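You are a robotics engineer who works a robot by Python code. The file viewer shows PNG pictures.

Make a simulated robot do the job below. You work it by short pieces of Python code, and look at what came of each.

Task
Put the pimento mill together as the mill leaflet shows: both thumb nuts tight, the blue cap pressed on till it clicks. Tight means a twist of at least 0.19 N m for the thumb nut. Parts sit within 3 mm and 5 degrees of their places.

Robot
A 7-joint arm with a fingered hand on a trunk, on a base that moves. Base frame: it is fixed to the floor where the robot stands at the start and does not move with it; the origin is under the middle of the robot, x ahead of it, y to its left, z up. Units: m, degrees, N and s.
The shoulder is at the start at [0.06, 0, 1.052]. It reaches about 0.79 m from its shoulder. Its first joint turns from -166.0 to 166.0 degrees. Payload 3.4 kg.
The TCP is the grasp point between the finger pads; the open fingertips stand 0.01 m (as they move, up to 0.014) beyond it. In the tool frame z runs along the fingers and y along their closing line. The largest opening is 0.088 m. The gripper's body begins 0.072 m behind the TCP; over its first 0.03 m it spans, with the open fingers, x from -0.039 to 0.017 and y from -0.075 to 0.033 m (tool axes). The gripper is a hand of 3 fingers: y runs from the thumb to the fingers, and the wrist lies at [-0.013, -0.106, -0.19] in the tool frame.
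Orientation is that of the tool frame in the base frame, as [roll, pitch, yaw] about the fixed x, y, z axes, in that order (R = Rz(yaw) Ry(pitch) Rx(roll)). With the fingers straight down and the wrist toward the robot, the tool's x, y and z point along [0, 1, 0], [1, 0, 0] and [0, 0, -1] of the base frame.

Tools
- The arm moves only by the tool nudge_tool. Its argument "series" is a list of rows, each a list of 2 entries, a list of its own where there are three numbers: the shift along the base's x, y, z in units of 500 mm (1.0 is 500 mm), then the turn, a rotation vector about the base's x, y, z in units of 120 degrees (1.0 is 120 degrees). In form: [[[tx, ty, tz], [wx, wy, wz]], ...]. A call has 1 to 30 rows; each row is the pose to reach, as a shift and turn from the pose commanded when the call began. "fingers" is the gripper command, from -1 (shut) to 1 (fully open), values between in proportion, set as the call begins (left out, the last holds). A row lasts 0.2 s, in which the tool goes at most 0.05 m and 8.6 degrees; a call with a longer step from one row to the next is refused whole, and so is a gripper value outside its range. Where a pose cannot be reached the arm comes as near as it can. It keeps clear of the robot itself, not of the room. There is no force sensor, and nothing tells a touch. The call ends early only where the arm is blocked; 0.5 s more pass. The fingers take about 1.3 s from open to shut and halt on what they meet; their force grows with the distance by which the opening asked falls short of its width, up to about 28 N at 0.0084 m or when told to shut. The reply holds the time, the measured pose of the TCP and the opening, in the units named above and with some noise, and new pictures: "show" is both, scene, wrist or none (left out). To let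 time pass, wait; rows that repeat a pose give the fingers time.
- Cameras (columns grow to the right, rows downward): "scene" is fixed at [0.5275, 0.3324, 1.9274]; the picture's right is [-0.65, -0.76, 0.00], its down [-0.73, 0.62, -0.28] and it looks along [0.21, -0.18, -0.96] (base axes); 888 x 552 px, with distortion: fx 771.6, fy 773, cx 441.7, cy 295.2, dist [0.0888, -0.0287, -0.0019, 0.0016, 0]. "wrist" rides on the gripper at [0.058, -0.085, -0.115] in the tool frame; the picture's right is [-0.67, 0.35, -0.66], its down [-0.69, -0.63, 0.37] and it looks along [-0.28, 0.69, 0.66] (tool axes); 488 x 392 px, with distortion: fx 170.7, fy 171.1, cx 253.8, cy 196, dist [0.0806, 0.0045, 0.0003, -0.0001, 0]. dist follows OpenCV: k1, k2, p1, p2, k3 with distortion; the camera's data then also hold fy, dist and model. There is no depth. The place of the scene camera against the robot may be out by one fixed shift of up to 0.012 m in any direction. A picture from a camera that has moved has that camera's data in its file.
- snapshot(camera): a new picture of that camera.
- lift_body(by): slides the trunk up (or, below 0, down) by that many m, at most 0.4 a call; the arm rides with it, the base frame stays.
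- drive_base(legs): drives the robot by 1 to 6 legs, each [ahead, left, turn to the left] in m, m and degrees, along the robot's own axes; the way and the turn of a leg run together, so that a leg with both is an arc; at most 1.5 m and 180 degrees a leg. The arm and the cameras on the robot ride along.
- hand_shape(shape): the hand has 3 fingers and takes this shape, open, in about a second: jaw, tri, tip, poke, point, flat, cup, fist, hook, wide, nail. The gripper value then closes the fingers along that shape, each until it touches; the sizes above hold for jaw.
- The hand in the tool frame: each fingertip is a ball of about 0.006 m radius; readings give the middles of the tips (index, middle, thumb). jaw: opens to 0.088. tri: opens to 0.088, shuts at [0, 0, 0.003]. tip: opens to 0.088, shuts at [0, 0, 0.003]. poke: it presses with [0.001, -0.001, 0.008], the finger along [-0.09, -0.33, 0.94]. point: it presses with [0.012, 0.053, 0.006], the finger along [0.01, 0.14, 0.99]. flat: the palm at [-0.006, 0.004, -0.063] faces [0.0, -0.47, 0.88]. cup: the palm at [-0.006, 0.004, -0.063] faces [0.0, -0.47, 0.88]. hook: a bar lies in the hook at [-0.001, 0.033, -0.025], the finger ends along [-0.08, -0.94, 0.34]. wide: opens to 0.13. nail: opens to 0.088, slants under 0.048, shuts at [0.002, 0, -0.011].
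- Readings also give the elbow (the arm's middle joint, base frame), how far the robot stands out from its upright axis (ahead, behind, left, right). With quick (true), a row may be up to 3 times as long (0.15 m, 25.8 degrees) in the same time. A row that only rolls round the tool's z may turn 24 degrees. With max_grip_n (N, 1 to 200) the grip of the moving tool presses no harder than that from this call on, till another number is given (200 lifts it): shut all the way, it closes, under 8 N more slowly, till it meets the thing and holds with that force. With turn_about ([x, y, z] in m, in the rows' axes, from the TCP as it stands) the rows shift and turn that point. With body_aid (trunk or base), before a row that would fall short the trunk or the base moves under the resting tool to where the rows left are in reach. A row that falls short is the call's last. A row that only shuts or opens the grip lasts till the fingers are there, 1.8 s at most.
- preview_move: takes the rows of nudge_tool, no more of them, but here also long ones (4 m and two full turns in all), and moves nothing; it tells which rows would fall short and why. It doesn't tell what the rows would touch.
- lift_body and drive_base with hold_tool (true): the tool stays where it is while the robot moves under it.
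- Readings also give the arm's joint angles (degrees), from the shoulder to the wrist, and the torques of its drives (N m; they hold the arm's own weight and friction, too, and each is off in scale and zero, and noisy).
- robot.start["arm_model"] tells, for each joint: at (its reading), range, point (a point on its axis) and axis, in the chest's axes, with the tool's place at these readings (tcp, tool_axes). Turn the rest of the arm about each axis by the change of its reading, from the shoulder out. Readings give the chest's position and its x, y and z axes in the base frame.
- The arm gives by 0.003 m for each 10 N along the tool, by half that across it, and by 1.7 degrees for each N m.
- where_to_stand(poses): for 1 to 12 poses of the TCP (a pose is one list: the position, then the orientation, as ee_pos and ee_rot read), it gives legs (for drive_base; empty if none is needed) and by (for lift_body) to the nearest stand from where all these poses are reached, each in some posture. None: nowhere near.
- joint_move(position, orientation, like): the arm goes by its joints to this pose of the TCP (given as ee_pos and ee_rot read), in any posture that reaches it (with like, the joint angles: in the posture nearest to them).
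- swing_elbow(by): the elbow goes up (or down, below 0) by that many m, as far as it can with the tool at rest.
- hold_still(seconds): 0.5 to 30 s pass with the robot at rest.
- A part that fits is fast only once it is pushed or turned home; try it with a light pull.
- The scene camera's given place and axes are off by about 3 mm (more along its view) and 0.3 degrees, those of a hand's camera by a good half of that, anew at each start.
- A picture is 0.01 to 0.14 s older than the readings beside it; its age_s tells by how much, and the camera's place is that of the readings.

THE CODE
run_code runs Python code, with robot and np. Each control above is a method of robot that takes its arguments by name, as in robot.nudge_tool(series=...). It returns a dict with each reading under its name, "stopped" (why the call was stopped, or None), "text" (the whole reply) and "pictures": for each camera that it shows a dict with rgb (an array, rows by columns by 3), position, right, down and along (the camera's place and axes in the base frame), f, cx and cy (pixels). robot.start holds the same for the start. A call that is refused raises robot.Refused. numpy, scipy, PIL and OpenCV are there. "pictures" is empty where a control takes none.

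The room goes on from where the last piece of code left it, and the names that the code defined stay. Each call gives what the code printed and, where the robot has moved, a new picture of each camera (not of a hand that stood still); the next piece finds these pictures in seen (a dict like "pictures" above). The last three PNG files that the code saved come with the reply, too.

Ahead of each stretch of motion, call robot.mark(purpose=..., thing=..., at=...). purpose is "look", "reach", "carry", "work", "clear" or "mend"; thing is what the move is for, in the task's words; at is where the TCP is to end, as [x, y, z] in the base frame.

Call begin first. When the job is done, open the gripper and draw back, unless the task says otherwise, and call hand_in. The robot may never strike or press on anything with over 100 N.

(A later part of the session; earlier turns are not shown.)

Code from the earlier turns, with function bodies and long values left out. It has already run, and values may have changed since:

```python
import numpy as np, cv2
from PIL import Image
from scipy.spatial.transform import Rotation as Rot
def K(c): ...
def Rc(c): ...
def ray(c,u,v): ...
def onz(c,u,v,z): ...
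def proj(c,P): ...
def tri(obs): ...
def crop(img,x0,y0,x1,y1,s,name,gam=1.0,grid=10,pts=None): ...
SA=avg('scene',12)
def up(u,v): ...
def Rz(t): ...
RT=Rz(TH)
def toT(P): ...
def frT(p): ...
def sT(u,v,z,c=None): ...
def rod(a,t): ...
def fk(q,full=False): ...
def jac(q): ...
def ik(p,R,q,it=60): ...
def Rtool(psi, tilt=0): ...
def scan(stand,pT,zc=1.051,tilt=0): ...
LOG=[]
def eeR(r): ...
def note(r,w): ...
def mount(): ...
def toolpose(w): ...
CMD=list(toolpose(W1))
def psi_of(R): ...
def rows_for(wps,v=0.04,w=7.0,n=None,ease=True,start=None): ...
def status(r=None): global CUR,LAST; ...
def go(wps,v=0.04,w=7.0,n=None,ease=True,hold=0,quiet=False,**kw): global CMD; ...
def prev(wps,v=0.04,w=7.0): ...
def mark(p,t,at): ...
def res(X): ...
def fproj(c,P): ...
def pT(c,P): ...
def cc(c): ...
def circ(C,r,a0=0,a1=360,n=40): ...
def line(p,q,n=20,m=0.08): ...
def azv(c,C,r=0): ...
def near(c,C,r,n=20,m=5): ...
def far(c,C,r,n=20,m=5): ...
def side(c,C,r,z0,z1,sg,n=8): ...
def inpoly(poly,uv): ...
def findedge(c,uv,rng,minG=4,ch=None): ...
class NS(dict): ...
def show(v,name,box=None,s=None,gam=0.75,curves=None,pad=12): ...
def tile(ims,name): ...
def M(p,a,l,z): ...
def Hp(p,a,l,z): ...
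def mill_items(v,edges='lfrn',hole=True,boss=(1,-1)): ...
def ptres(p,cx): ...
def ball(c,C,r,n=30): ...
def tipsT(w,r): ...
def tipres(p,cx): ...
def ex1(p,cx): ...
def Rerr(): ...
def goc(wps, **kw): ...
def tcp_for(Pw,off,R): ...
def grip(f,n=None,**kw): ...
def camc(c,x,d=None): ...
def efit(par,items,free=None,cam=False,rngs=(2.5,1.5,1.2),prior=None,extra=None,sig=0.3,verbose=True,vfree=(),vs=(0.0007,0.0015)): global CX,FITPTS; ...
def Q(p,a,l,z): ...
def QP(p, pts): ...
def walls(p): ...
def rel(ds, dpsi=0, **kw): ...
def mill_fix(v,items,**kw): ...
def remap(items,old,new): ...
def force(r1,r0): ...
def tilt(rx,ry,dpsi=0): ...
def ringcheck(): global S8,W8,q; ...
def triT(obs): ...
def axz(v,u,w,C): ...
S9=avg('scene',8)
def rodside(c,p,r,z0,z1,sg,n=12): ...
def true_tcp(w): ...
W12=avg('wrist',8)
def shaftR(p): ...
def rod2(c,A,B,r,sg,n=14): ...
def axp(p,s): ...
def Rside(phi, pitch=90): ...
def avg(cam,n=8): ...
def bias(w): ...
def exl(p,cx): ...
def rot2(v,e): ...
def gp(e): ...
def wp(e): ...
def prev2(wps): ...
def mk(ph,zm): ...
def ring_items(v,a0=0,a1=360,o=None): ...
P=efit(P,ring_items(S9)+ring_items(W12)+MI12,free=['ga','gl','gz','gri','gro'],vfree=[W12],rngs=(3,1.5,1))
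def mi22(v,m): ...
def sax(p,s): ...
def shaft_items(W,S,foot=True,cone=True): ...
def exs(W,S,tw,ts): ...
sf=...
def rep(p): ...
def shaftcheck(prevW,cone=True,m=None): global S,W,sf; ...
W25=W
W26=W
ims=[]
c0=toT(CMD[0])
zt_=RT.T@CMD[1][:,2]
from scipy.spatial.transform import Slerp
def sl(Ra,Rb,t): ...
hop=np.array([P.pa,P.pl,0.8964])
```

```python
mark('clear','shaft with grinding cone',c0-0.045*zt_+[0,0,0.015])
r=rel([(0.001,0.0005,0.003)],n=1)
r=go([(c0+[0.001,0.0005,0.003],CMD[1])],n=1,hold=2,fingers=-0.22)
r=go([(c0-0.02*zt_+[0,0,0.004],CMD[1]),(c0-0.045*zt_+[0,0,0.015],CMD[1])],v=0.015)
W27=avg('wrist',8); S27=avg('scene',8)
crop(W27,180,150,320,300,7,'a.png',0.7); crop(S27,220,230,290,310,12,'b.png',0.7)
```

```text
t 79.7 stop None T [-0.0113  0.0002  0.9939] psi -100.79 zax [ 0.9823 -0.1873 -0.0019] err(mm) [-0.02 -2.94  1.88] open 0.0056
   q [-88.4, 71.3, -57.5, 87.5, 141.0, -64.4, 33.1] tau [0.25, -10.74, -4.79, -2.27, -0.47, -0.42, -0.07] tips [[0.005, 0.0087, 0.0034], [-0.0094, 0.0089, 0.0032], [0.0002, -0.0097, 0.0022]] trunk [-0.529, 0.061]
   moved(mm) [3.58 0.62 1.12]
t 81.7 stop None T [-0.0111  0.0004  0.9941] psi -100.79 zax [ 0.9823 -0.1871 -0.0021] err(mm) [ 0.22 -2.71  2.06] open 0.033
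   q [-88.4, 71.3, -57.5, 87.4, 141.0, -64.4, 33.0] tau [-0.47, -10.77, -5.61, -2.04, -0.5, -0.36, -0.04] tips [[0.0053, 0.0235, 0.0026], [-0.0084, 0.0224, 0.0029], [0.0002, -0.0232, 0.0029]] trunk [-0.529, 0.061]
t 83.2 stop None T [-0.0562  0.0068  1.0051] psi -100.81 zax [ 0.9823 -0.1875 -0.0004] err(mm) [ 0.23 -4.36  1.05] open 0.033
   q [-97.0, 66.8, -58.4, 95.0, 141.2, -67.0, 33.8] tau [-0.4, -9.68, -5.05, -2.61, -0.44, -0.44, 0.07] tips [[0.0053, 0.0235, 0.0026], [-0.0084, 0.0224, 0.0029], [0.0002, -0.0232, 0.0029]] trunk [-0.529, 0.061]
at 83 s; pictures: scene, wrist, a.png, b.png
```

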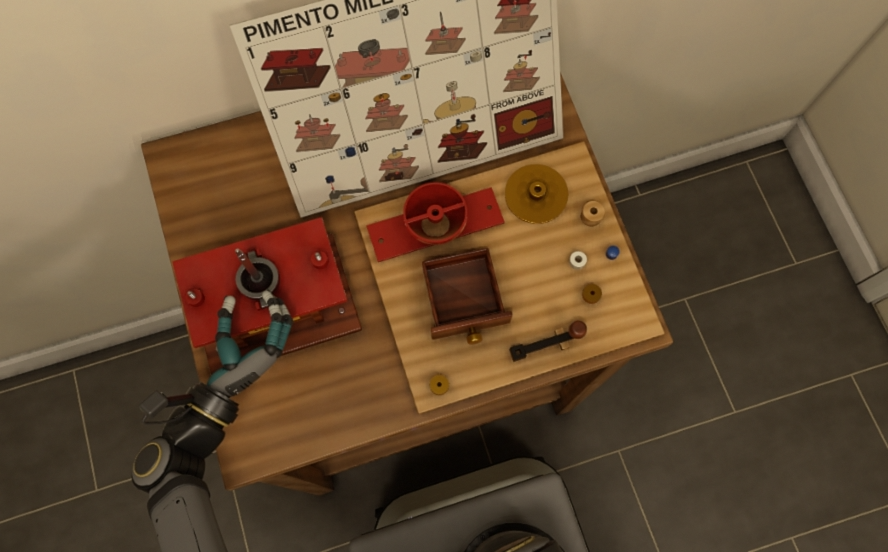

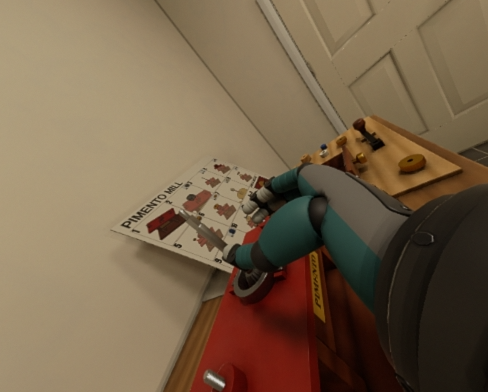

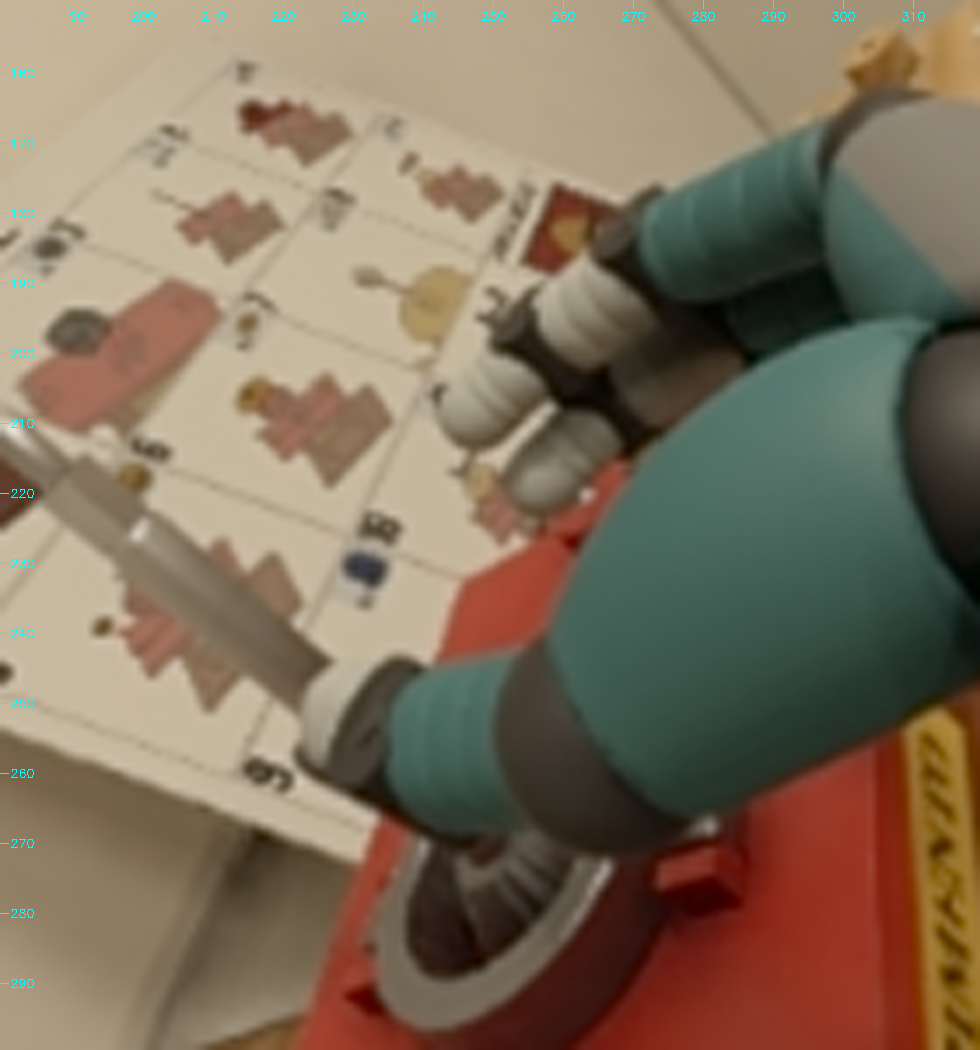

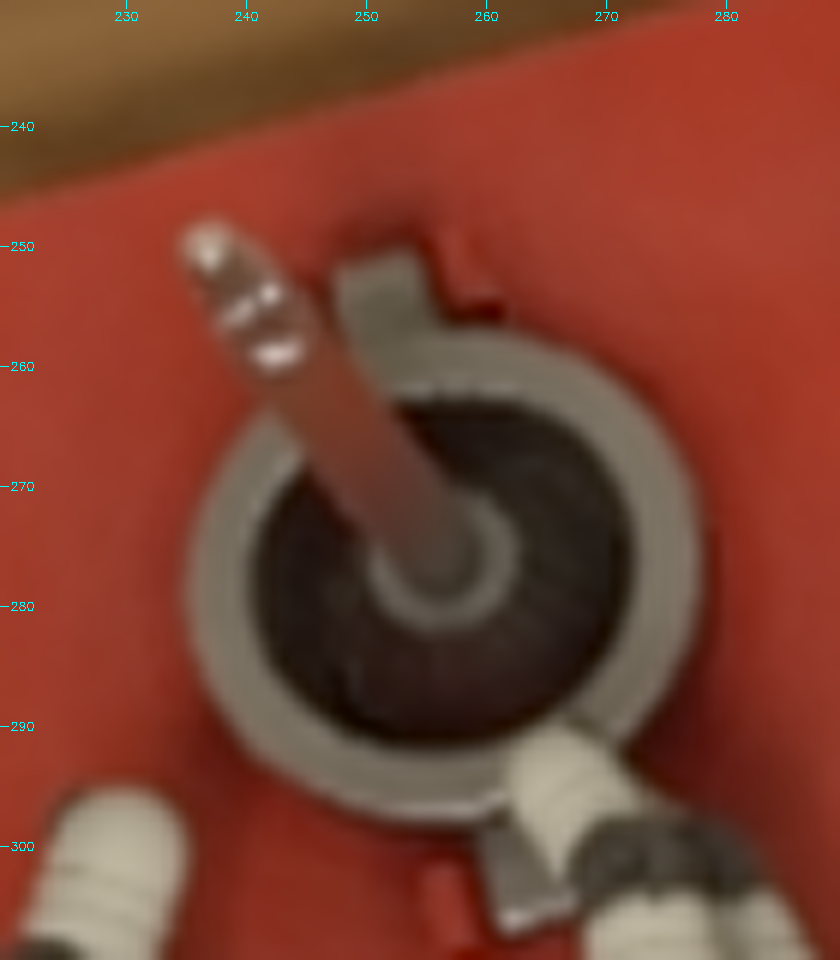

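```python
P.update(ga=-0.0080,gl=0.0008,gz=0.9473,st=0.960)
OPEN27=np.array([(220,250),(222,242),(240,240),(256,238),(262,222),(240,214),(240,198),(297,160),(340,165),(488,180),(488,392),(385,392),(371,312),(322,246),(272,273),(245,271),(222,260)],np.float32)
W27['mask']=[OPEN27]; W27['d']=W26['d'].copy()
MI27=[(W27,lambda p,c:circ((p.ga,p.gl,p.gz),p.gri,0,360,50)),(W27,lambda p,c:line(M(p,p.ha,-0.0,p.zr),M(p,p.ha,0.1,p.zr),30)),(W27,lambda p,c:line(M(p,-p.ha,0.0,p.zr-p.tk2),M(p,-p.ha,0.1,p.zr-p.tk2),30),{'w':.5}),
   (W27,lambda p,c:near(c,M(p,0,p.sl,p.zr+p.hb),p.rb,20,15),{'minG':2})]+[(W27,lambda p,c,s2=s2:side(c,M(p,0,p.sl,0),p.sr,p.zr+p.hb+0.001,p.zr+p.hb+0.008,s2,6),{'ch':(1,-1,0)}) for s2 in(1,-1)]
P=efit(P,MI27+ring_items(S9)[:1],free=['ga','gl'],vfree=[W27],rngs=(3,1.5,1))
show(W27,'b.png',(190,250,340,392),7)
sf=NS(sf); sf.update(a=P.ma,l=P.ml,z=0.900,rx=0,ry=0,rt=0.0085,zt=0.051)
I27=[(W27,lambda p,c,sg=sg:rod2(c,sax(p,0.085),sax(p,0.126),0.005,sg)) for sg in(1,-1)]+[(W27,lambda p,c,sg=sg:rod2(c,sax(p,0.1425),sax(p,0.149),p.rp,sg,6)) for sg in(1,-1)]
I27+=[(S27,lambda p,c,sg=sg:rod2(c,sax(p,0.143),sax(p,0.15),p.rp,sg,5),{'ch':(1,-1,0)}) for sg in(1,-1)]+[(S27,lambda p,c,sg=sg:rod2(c,sax(p,0.07),sax(p,0.095),0.005,sg,8)) for sg in(1,-1)]
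I27+=[(S27,lambda p,c:QP(p,circ((0,0,p.zt),p.rt,100,340,24)))]
def ex(p,cx): return np.r_[(pT(cc(S27),sax(p,0.152))[0]-[236.7,250.1])/0.4,(p.z-0.9)/0.001,(p.a-P.ma)/0.0006,(p.l-P.ml)/0.0006]
sf=efit(sf,I27,free=['a','l','z','rx','ry','rt','zt'],extra=ex,prior={'rx':.03,'ry':.03,'rt':.001,'zt':.002},rngs=(2.5,1.5,1))
rep(sf); print('axis at square top',sax(sf,0.141),'mill',P.ma,P.ml)
tile([show(W27,None,(170,200,240,260),10),show(S27,None,(228,242,272,290),14)],'a.png')
show(W27,'c.png',(195,360,255,392),16,curves=[circ(M(P,0,P.sl,z),r) for z,r in((0.958,0.003),(P.zr+P.hb,0.003))])
```

```text
cost 38.1 ga=-0.0080(0.09) gl=0.0007(0.09)
res 0:25/0.12/0.23 1:26/0.03/0.39 2:22/0.06/0.18 3:9/0.14/0.16 4:6/0.01/0.03 5:1/-0.23/0.00 6:50/0.03/0.22
  view d (T, mm, mrad) [ 0.07  1.72 -0.95] [ 1.31 -3.3  -0.08]
cost 16.3 a=-0.0076(0.38) l=0.0004(0.24) z=0.8997(0.73) rx=0.0025(2.38) ry=0.0033(3.46) rt=0.0082(0.15) zt=0.0501(1.03)
res 0:9/0.03/0.07 1:9/0.03/0.50 2:5/0.01/0.47 3:6/0.01/0.02 4:5/-0.56/0.31 5:5/0.28/0.21 6:7/-0.16/0.10 7:8/0.26/0.17 8:24/0.00/0.11
foot-ring mm [  0.49  -0.26 899.74] tip [   1.     -0.64 1052.73] tilt deg [0.1424 0.1914]
axis at square top [-0.0071  0.0001  1.0407] mill -0.007614168318012207 0.0007010740572622788
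at 83 s; pictures: b.png, a.png, c.png
```

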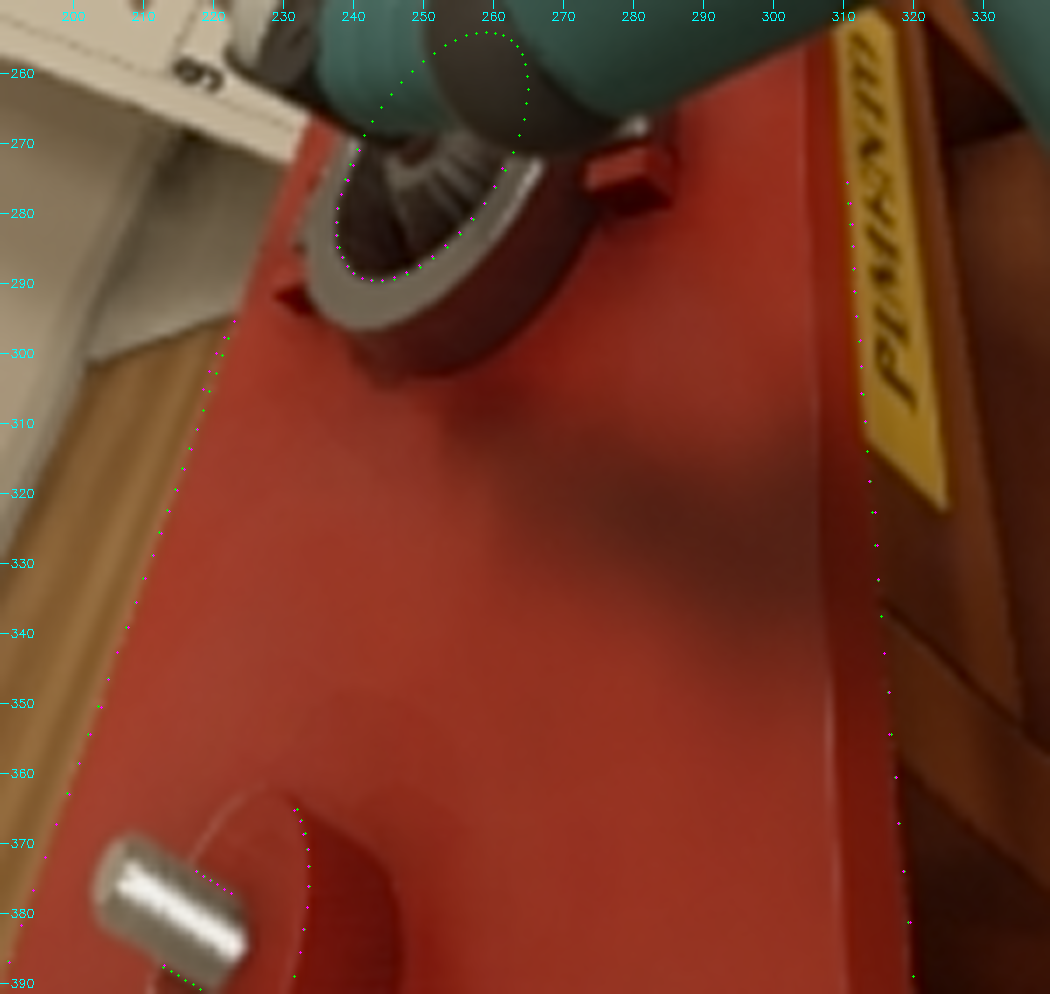

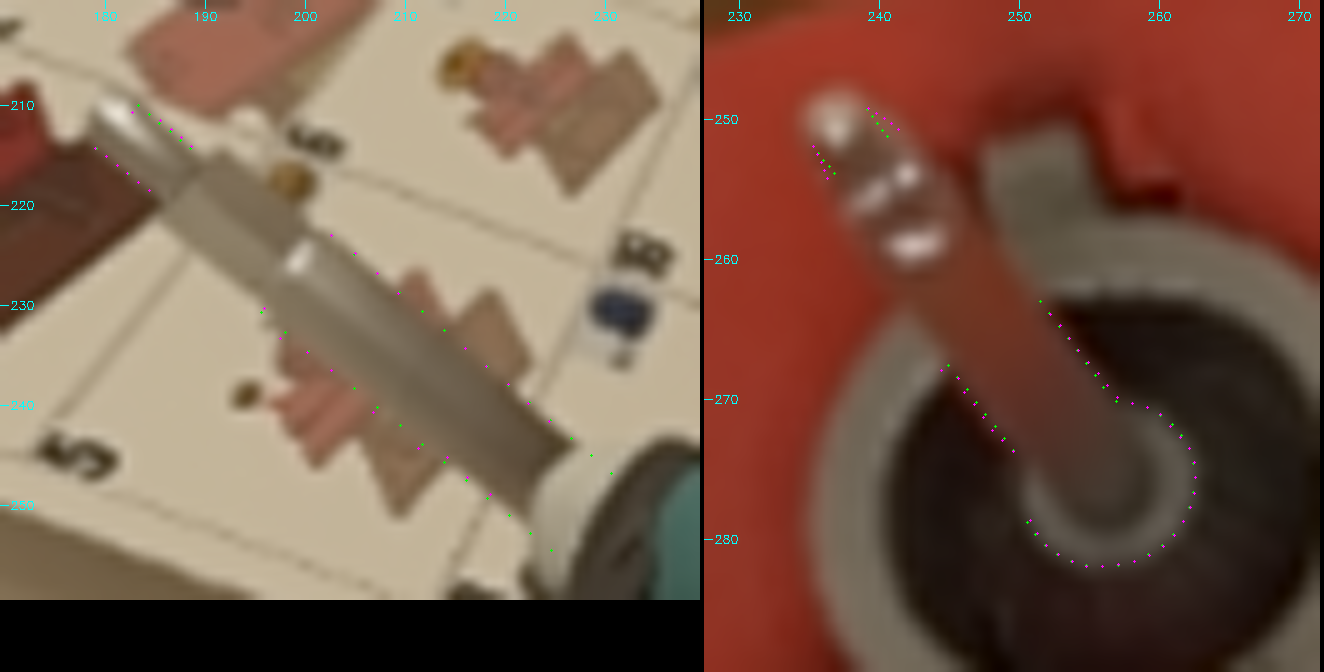

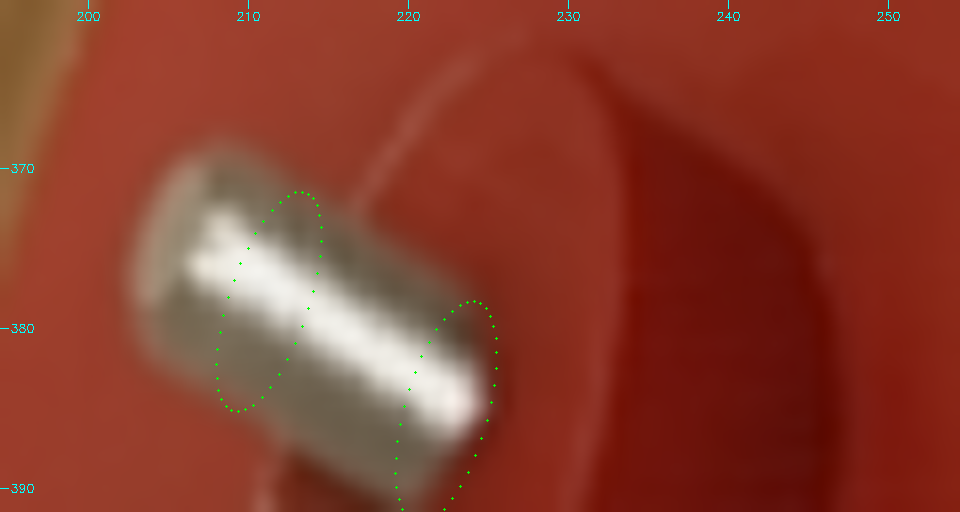

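```python
def hop_items(v,full=True):
    it=[(v,lambda p,c:far(c,Hp(p,0,0,p.hz),p.hr,40,20)),(v,lambda p,c:circ(Hp(p,0,0,p.hhz),p.hh,0,360,24))]
    for s in(1,-1):
        it+=[(v,lambda p,c,s=s:line(Hp(p,p.pw,s*p.ph,p.pz),Hp(p,-p.pw,s*p.ph,p.pz),15)),(v,lambda p,c,s=s:line(Hp(p,p.pw,s*p.ph,p.pz),Hp(p,p.pw,s*0.062,p.pz),10)),
             (v,lambda p,c,s=s:line(Hp(p,-p.pw,s*p.ph,p.pz-0.002),Hp(p,-p.pw,s*0.05,p.pz-0.002),10),{'w':.5}),(v,lambda p,c,s=s:circ(Hp(p,0,s*p.ph2,p.pz),p.pr,0,360,14),{'w':.7})]
    return it
pa_=efit(P,hop_items(SA),free=['pa','pl','pt','ph2','pr'],prior={'pt':.05},rngs=(1.5,1))
pb_=efit(pa_,hop_items(S27),free=['pa','pl','pt'],prior={'pt':.05},rngs=(1.5,1))
P.update(pa=P.pa+pb_.pa-pa_.pa,pl=P.pl+pb_.pl-pa_.pl,pt=P.pt+pb_.pt-pa_.pt,ph2=pa_.ph2,pr=pa_.pr)
hop=np.array([P.pa,P.pl,0.8964]); Rb=Rtool(0)
mark('reach','hopper',hop)
path=[((-0.10,-0.04,1.07),sl(CMD[1],Rb,0.35)),((-0.04,-0.2,1.02),sl(CMD[1],Rb,0.85)),(hop+[-0.002,0.002,0.05],Rb),(hop+[-0.001,0.003,0.028],Rb)]
print(prev2(path))
r=go(path)
W28=avg('wrist',8); S28=avg('scene',8)
crop(W28,130,150,310,320,6,'a.png',0.7)
```

```text
cost 14.8 pa=0.0287(0.07) pl=-0.2593(0.07) pt=0.0048(1.26) ph2=0.0851(0.28) pr=0.0038(0.20)
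res 0:40/-0.03/0.17 1:24/0.21/0.14 2:15/-0.08/0.15 3:10/0.03/0.07 5:14/-0.21/0.24 6:15/-0.02/0.09 7:10/-0.01/0.10 8:2/0.54/0.56 9:14/0.20/0.14
cost 15.3 pa=0.0287(0.07) pl=-0.2591(0.07) pt=0.0057(1.26)
res 0:40/-0.02/0.19 1:24/0.19/0.15 2:15/-0.10/0.12 3:10/0.03/0.05 5:14/-0.10/0.23 6:15/0.00/0.10 7:10/-0.06/0.11 8:2/1.07/0.02 9:14/0.07/0.17
(22, 'every row is in reach')
t 89.2 stop None T [ 0.0291 -0.259   0.9246] psi 0.11 zax [ 0.0004 -0.003  -1.    ] err(mm) [ 1.27 -2.88  0.23] open 0.033
   q [-113.9, -60.3, -99.9, 103.1, 92.1, -45.0, -136.3] tau [-0.52, 9.96, 6.86, -3.17, -0.13, 0.38, 0.07] tips [[0.0053, 0.0235, 0.0026], [-0.0084, 0.0224, 0.0029], [0.0002, -0.0232, 0.0029]] trunk [-0.529, 0.061]
at 89 s; pictures: scene, wrist, a.png
```

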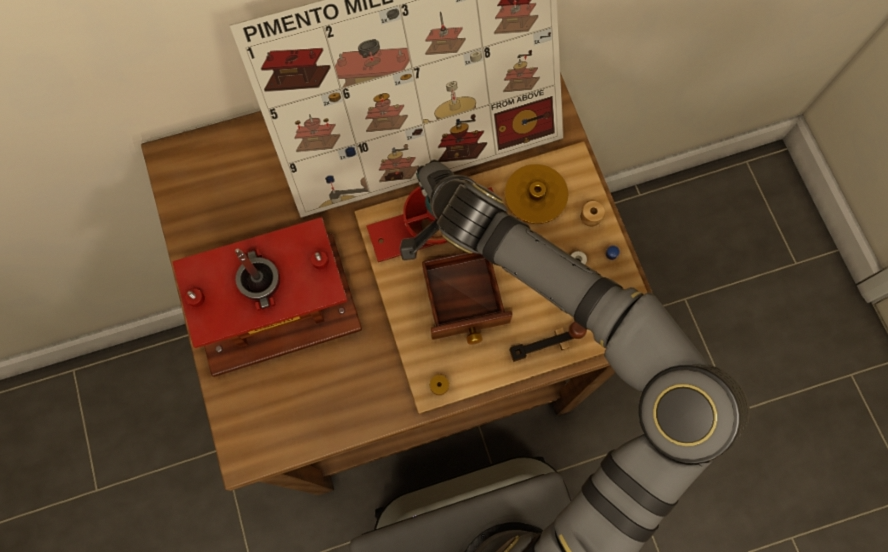

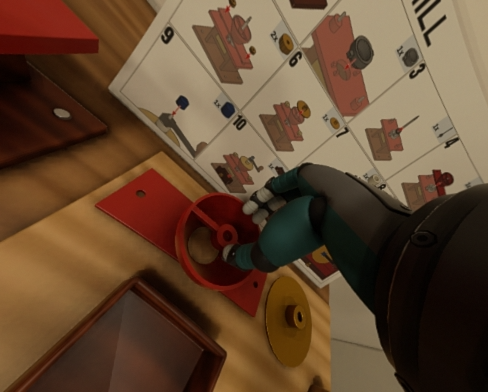

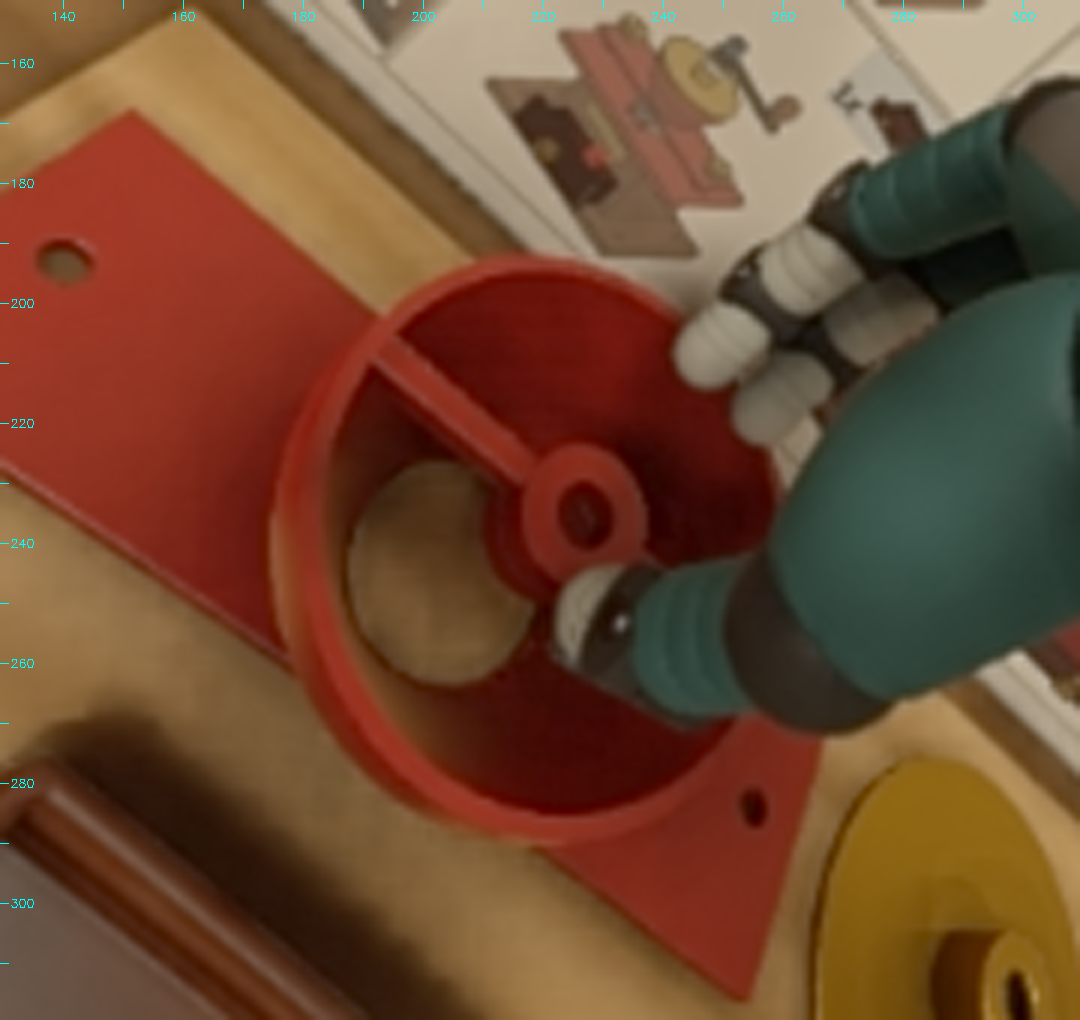

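```python
MID=np.array([(220,256),(222,244),(238,241),(255,238),(260,224),(248,222),(240,212),(243,198),(297,160),(340,165),(488,180),(488,392),(385,392),(371,312),(322,246),(272,274),(243,272),(222,262)],np.float32)
W28['mask']=[MID]; W28['d']=np.zeros(6); P['hb2']=0.013; P['pb']=0.0195; P['pk']=0.003
def hop_w(v):
    it=hop_items(v); it=[x for i,x in enumerate(it) if i not in(4,8,7)]
    it+=[(v,lambda p,c:far(c,Hp(p,0,0,p.hhz),p.ho,20,10)),(v,lambda p,c:near(c,Hp(p,0,0,p.hz),p.hr-p.get('hw',0.003),30,20),{'w':.5}),
         (v,lambda p,c:line(Hp(p,-p.pw,p.ph,p.pz-p.pk),Hp(p,-p.pw,0.045,p.pz-p.pk),15)),(v,lambda p,c:line(Hp(p,-p.pw,-p.ph,p.pz-p.pk),Hp(p,-p.pw,-0.04,p.pz-p.pk),15))]
    return it
P['hw']=0.003
I28=hop_w(W28)+[(W28,lambda p,c:circ(Hp(p,0,0,p.hhz-p.hb2),p.ho,120,175,10)),(W28,lambda p,c:far(c,(p.la,p.ll,p.lz),p.lr,40,10))]
P=efit(P,I28+hop_items(S27)[:4]+hop_items(S27)[5:8],free=['hb2','pr','ph2','pw','ph','hw','pk','ho','pt','pa','pl'],vfree=[W28],prior={'pt':.05,'pk':.001},rngs=(3,1.5,1))
show(W28,'a.png',(90,155,290,325),6)
b=bias(W28); print(b*1e3)
g=tcp_for((P.pa,P.pl,P.hhz-0.002),(-0.0015,0.0003,0),0)
r=go([(g-b+[0,0,0.012],0),(g-b,0)],v=0.008)
W29=avg('wrist',8); W29['mask']=[MID]; W29['d']=W28['d'].copy()
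efit(P,hop_w(W29),free=[],vfree=[W29],rngs=(3,1.5,1))
print('hub in tool',(CMD[1].T@RT@(np.array([P.pa,P.pl,P.hhz])-true_tcp(W29)))*1e3, force(LAST,LOG[-2][0])[0])
show(W29,'b.png',(100,140,310,325),5)
```

```text
cost 45.6 hb2=0.0130(0.42) pr=0.0038(0.11) ph2=0.0852(0.16) pw=0.0296(0.10) ph=0.0990(0.07) hw=0.0034(0.13) pk=0.0019(0.52) ho=0.0120(0.13) pt=0.0063(0.89) pa=0.0287(0.08) pl=-0.2592(0.07)
res 0:15/-0.14/0.21 1:24/0.02/0.16 2:15/0.02/0.08 3:10/0.07/0.06 4:14/0.01/0.29 5:14/0.06/0.10 6:14/0.11/0.18 7:15/-0.01/0.15 8:26/0.02/0.35 9:15/0.01/0.03 10:11/0.21/0.62 11:10/-0.01/0.15 12:40/0.02/0.10 13:40/-0.05/0.19 14:24/0.19/0.13 15:15/-0.07/0.12 16:10/-0.00/0.05 17:14/-0.13/0.22 18:15/-0.07/0.10 19:10/0.02/0.11
  view d (T, mm, mrad) [-0.48  1.52 -0.18] [ 0.79  1.   -1.69]
[ 0.7931 -1.3637  0.0559]
t 90.6 stop None T [ 0.028  -0.2569  0.8945] psi 0.10 zax [-0.0019 -0.0019 -1.    ] err(mm) [ 0.38 -0.56  0.14] open 0.033
   q [-115.3, -62.1, -103.8, 104.1, 87.2, -42.2, -132.5] tau [-0.56, 9.17, 6.43, -2.42, -0.21, 0.49, 0.08] tips [[0.0053, 0.0235, 0.0026], [-0.0084, 0.0224, 0.0029], [0.0002, -0.0232, 0.0029]] trunk [-0.529, 0.061]
cost 20.0 
res 0:12/-0.06/0.18 1:24/0.08/0.16 2:15/0.01/0.10 3:10/0.01/0.04 4:14/-0.02/0.34 5:15/-0.01/0.11 6:14/0.27/0.28 7:5/-0.34/0.24 8:30/-0.10/0.20 9:15/0.03/0.05 10:14/-0.11/0.08
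  view d (T, mm, mrad) [ 0.22 -0.12  0.08] [ 1.42  0.83 -2.57]
hub in tool [-2.1887  0.4933 -1.8366] [ 0.178  -0.5836  1.8767]
at 91 s; pictures: scene, wrist, a.png, b.png
```

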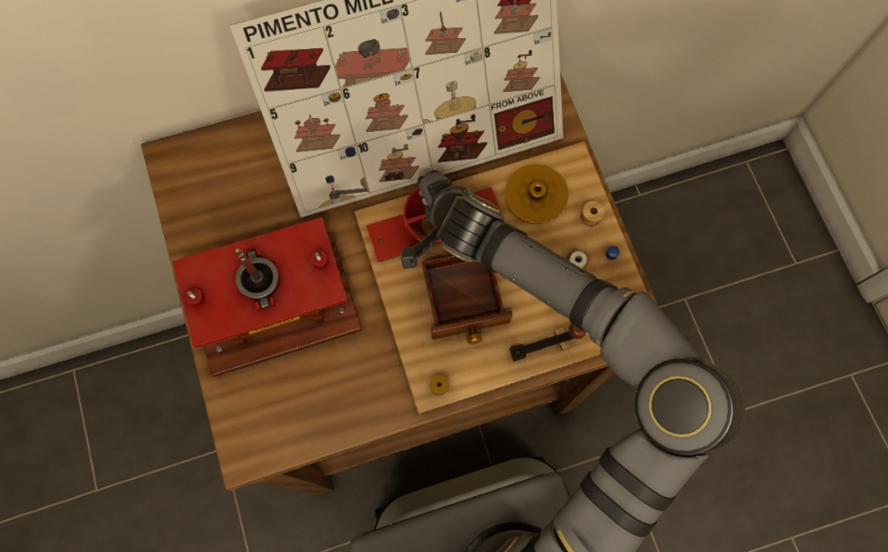

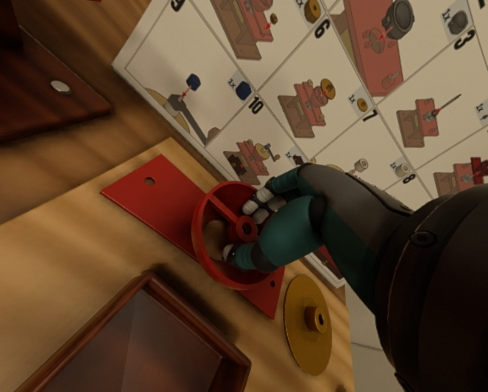

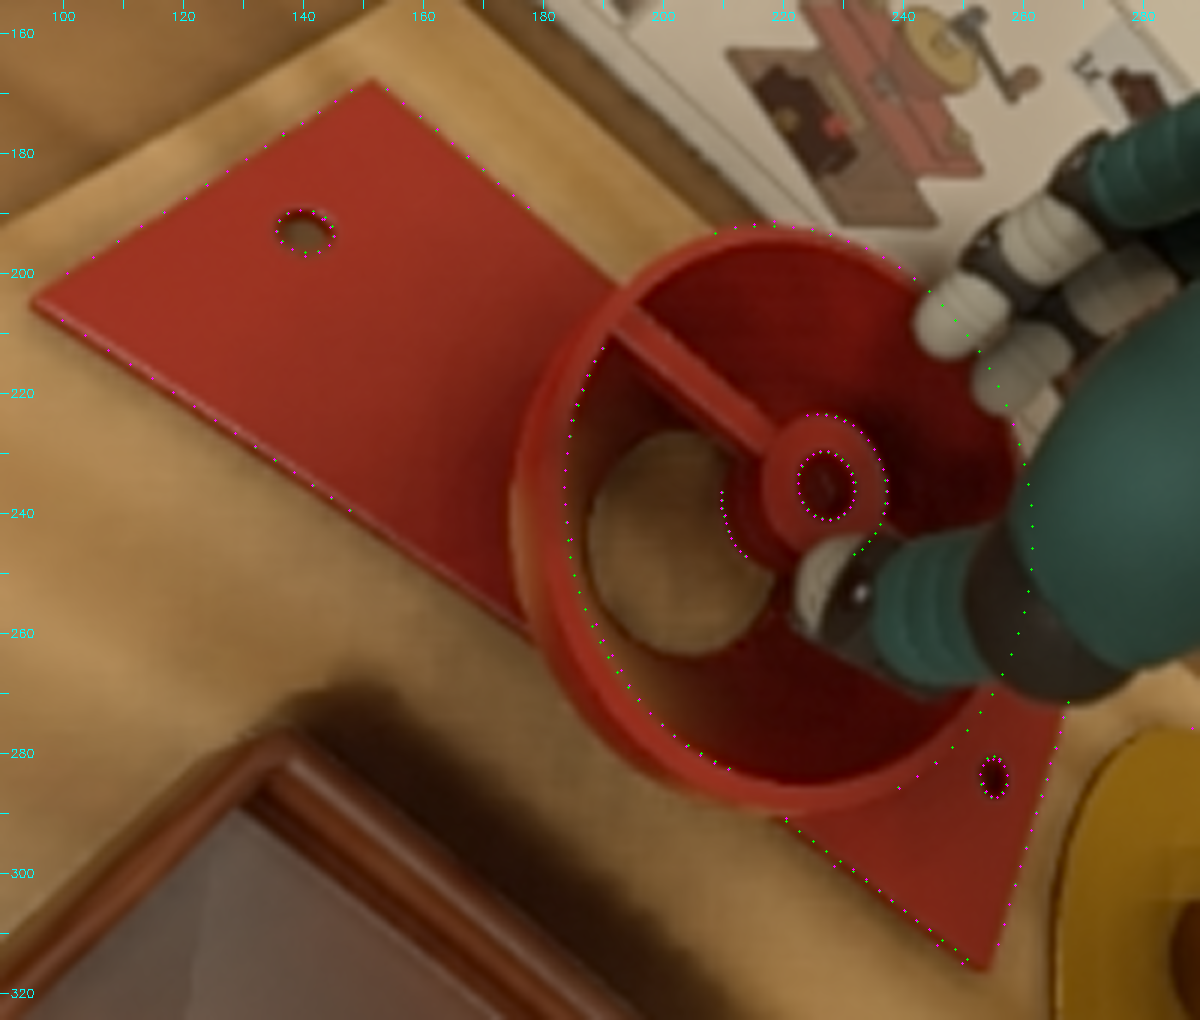

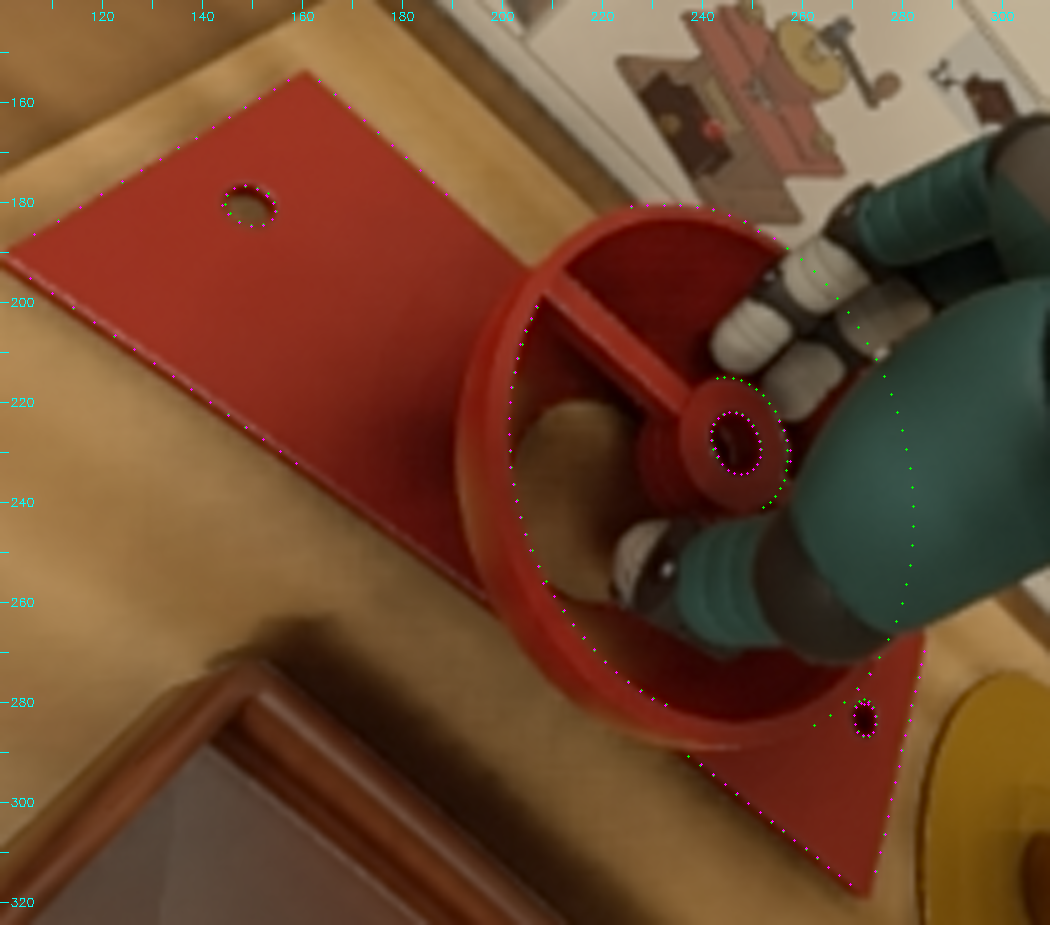

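```python
r=grip(-1,11); RG0=LAST
mark('carry','hopper',(P.ma,P.ml,0.995))
r=rel([(0,0,0.018)],v=0.007)
W30=avg('wrist',8); S30=avg('scene',8); print(force(LAST,RG0)[0])
tile([crop(W29,95,140,310,325,4,None,0.7),crop(W30,95,140,310,325,4,None,0.7)],'a.png')
```

```text
t 92.0 stop None T [ 0.0277 -0.2568  0.8943] psi 0.09 zax [-0.0015 -0.0023 -1.    ] err(mm) [ 0.16 -0.5  -0.  ] open 0.0167
   q [-115.3, -62.1, -103.9, 104.2, 87.1, -42.2, -132.4] tau [-0.23, 9.87, 6.92, -3.47, -0.22, 0.51, -0.01] tips [[0.0047, 0.0149, 0.0024], [-0.0092, 0.0143, 0.0029], [0.001, -0.0142, 0.0018]] trunk [-0.529, 0.061]
t 93.1 stop None T [ 0.0284 -0.2565  0.9137] psi 0.23 zax [-0.0006 -0.0013 -1.    ] err(mm) [ 0.84 -0.22  1.32] open 0.0167
   q [-114.3, -60.9, -101.4, 103.8, 90.1, -43.9, -134.6] tau [0.09, 10.99, 8.56, -3.66, -0.24, 0.66, 0.04] tips [[0.0051, 0.014, 0.0033], [-0.0087, 0.0145, 0.0036], [-0.0006, -0.0133, 0.0027]] trunk [-0.529, 0.061]
   moved(mm) [ 0.69  0.28 19.32]
[ 3.134   0.055  -5.3322]
at 93 s; pictures: scene, wrist, a.png
```

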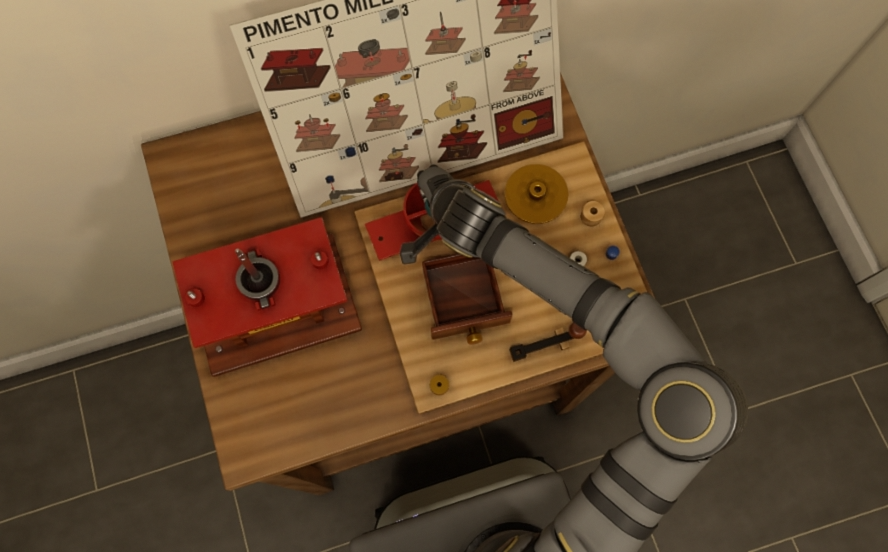

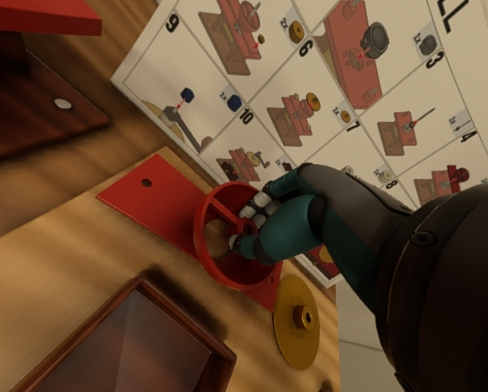

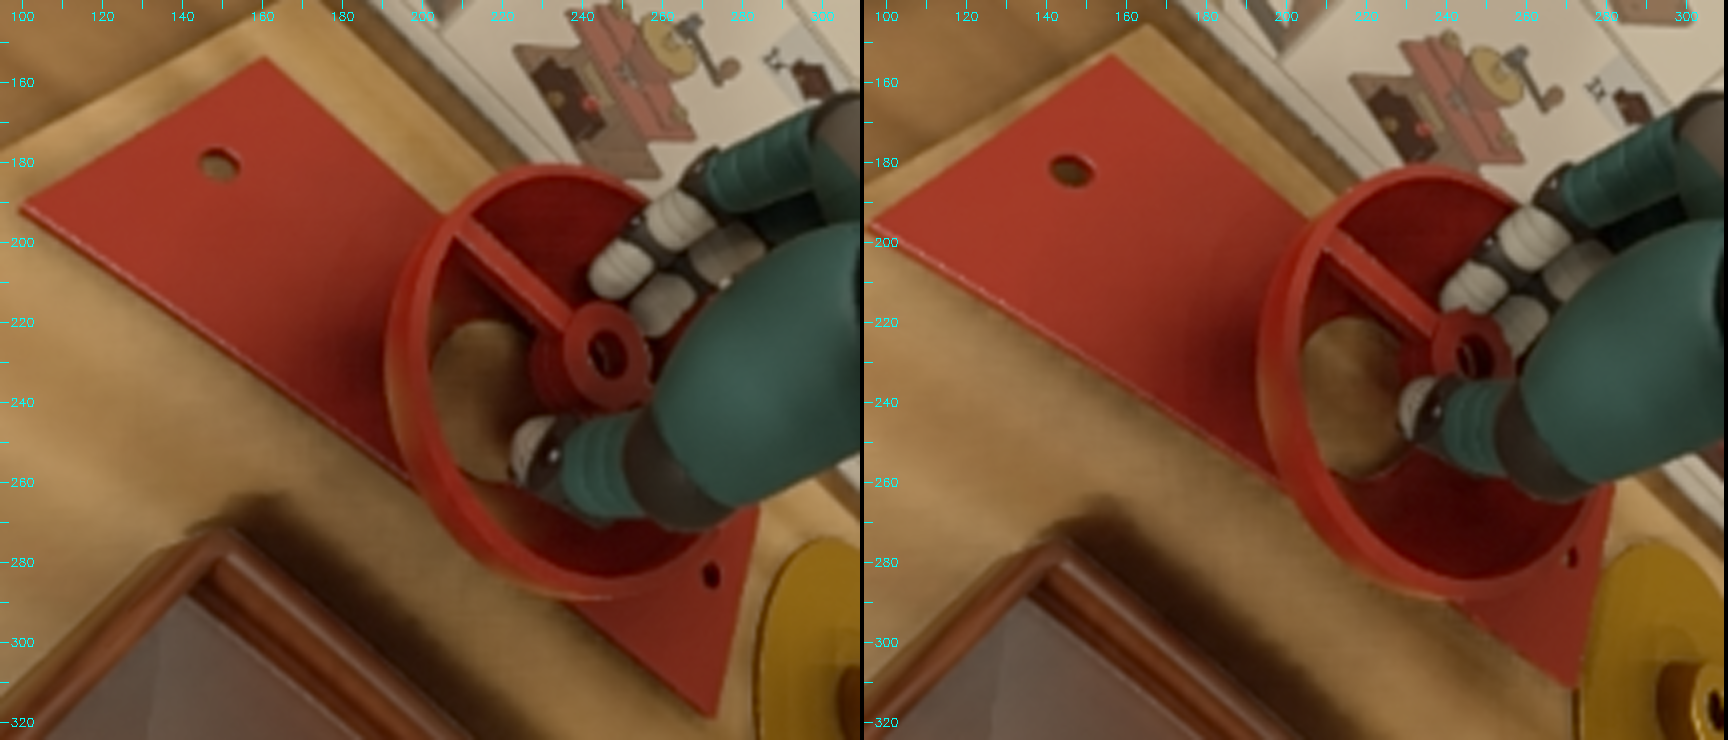

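```python
HZ=P.pz-P.hhz; HR=P.hz-P.hhz
PINCH=np.array([(226,246),(227,234),(240,231),(256,231),(256,226),(238,219),(236,210),(258,186),(297,160),(340,165),(488,180),(488,392),(385,392),(371,312),(322,244),(272,268),(243,262),(228,252)],np.float32)
def hopQ(v,scene=False):
    L=lambda a,b,n:(lambda p,c:QP(p,line(a,b,n))); w,h=P.pw,P.ph
    it=[(v,L((w,h,HZ),(-w,h,HZ),15)),(v,L((w,h,HZ),(w,0.062,HZ),12)),(v,L((-w,h,HZ-P.pk),(-w,0.045,HZ-P.pk),15)),(v,lambda p,c:QP(p,circ((0,P.ph2,HZ),P.pr,0,360,16)))]
    if scene: return it
    it+=[(v,L((0.005,-h,HZ),(-w,-h,HZ),12)),(v,L((-w,-h,HZ-P.pk),(-w,-0.05,HZ-P.pk),12)),
         (v,lambda p,c:QP(p,circ((0,0,HR),P.hr,15,70,15))),(v,lambda p,c:QP(p,circ((0,0,HR),P.hr-P.hw,100,215,30)),{'w':.6}),(v,lambda p,c:QP(p,circ((0,0,0),P.hh,0,200,14)))]
    return it
def handpose(W): 
    p,R=toolpose(W); d=W.get('d',np.zeros(6)); return toT(p+d[:3]),RT.T@Rot.from_rotvec(d[3:]).as_matrix()@R
def partR(p): return Rot.from_rotvec([p.get('rx',0),p.get('ry',0),0]).as_matrix()@Rz(p.get('t',0))
def inhand(p,W):
    t,R=handpose(W); return R.T@(np.array([p.a,p.l,p.z])-t),R.T@partR(p)
def fromhand(ih,W,base=None):
    t,R=handpose(W); x=t+R@ih[0]; Rp=R@ih[1]; z=Rp[:,2]; rv=np.cross([0,0,1],z); Ry=Rot.from_rotvec(rv).as_matrix().T@Rp
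    q=NS(base or {}); q.update(a=x[0],l=x[1],z=x[2],rx=rv[0],ry=rv[1],t=np.arctan2(Ry[1,0],Ry[0,0])); return q
W30['mask']=[PINCH]; W30['d']=W29['d'].copy()
efit(P,[(W30,lambda p,c:far(c,(p.la,p.ll,p.lz),p.lr,40,10))],free=[],vfree=[W30],rngs=(2,1),verbose=False)
hp=NS(a=P.pa,l=P.pl,z=P.hhz+0.017,rx=0,ry=0,t=P.pt)
PR6={'rx':.06,'ry':.06,'t':.06}
def exq(p,cx): return np.r_[(pT(cc(W30),QP(p,[[P.pw,P.ph,HZ],[-P.pw,P.ph,HZ],[-P.pw,-P.ph,HZ],[0,P.ph2,HZ]]))-[[156,152.5],[95,196],[271.5,311.5],[146.2,182]]).ravel()/1.0]
hp=efit(hp,hopQ(W30),prior=PR6,extra=exq,rngs=(1,2,1.5,1))
hp=efit(hp,hopQ(W30)+hopQ(S30,True)[:2],prior=PR6,rngs=(1.5,1))
IHP=inhand(hp,W30); print(IHP[0]*1e3,np.degrees([hp.rx,hp.ry,hp.t]))
tile([show(W30,None,(90,140,300,320),5),show(S30,None,(355,200,420,270),9)],'a.png')
```

```text
cost 54.4 a=0.0275(0.08) l=-0.2596(0.08) z=0.9158(0.11) rx=0.0174(1.15) ry=-0.0023(1.69) t=0.0553(0.96)
res 0:15/-0.15/0.35 1:12/0.06/0.09 2:15/0.17/0.15 3:16/0.01/0.29 4:12/0.19/0.32 5:7/0.16/0.29 6:14/0.28/0.37 7:30/0.17/0.27 8:8/-0.20/0.50
cost 56.9 a=0.0275(0.07) l=-0.2596(0.07) z=0.9158(0.12) rx=0.0174(1.16) ry=-0.0039(1.56) t=0.0559(0.81)
res 0:15/-0.14/0.33 1:12/0.00/0.08 2:15/0.10/0.15 3:16/0.01/0.32 4:11/0.16/0.40 5:12/0.07/0.20 6:15/0.25/0.46 7:30/0.17/0.25 8:7/-0.31/0.38 9:15/-0.04/0.20 10:12/0.39/0.15
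[-3.0879 -0.0068 -3.1037] [ 0.9953 -0.2258  3.2031]
at 93 s; pictures: a.png
```

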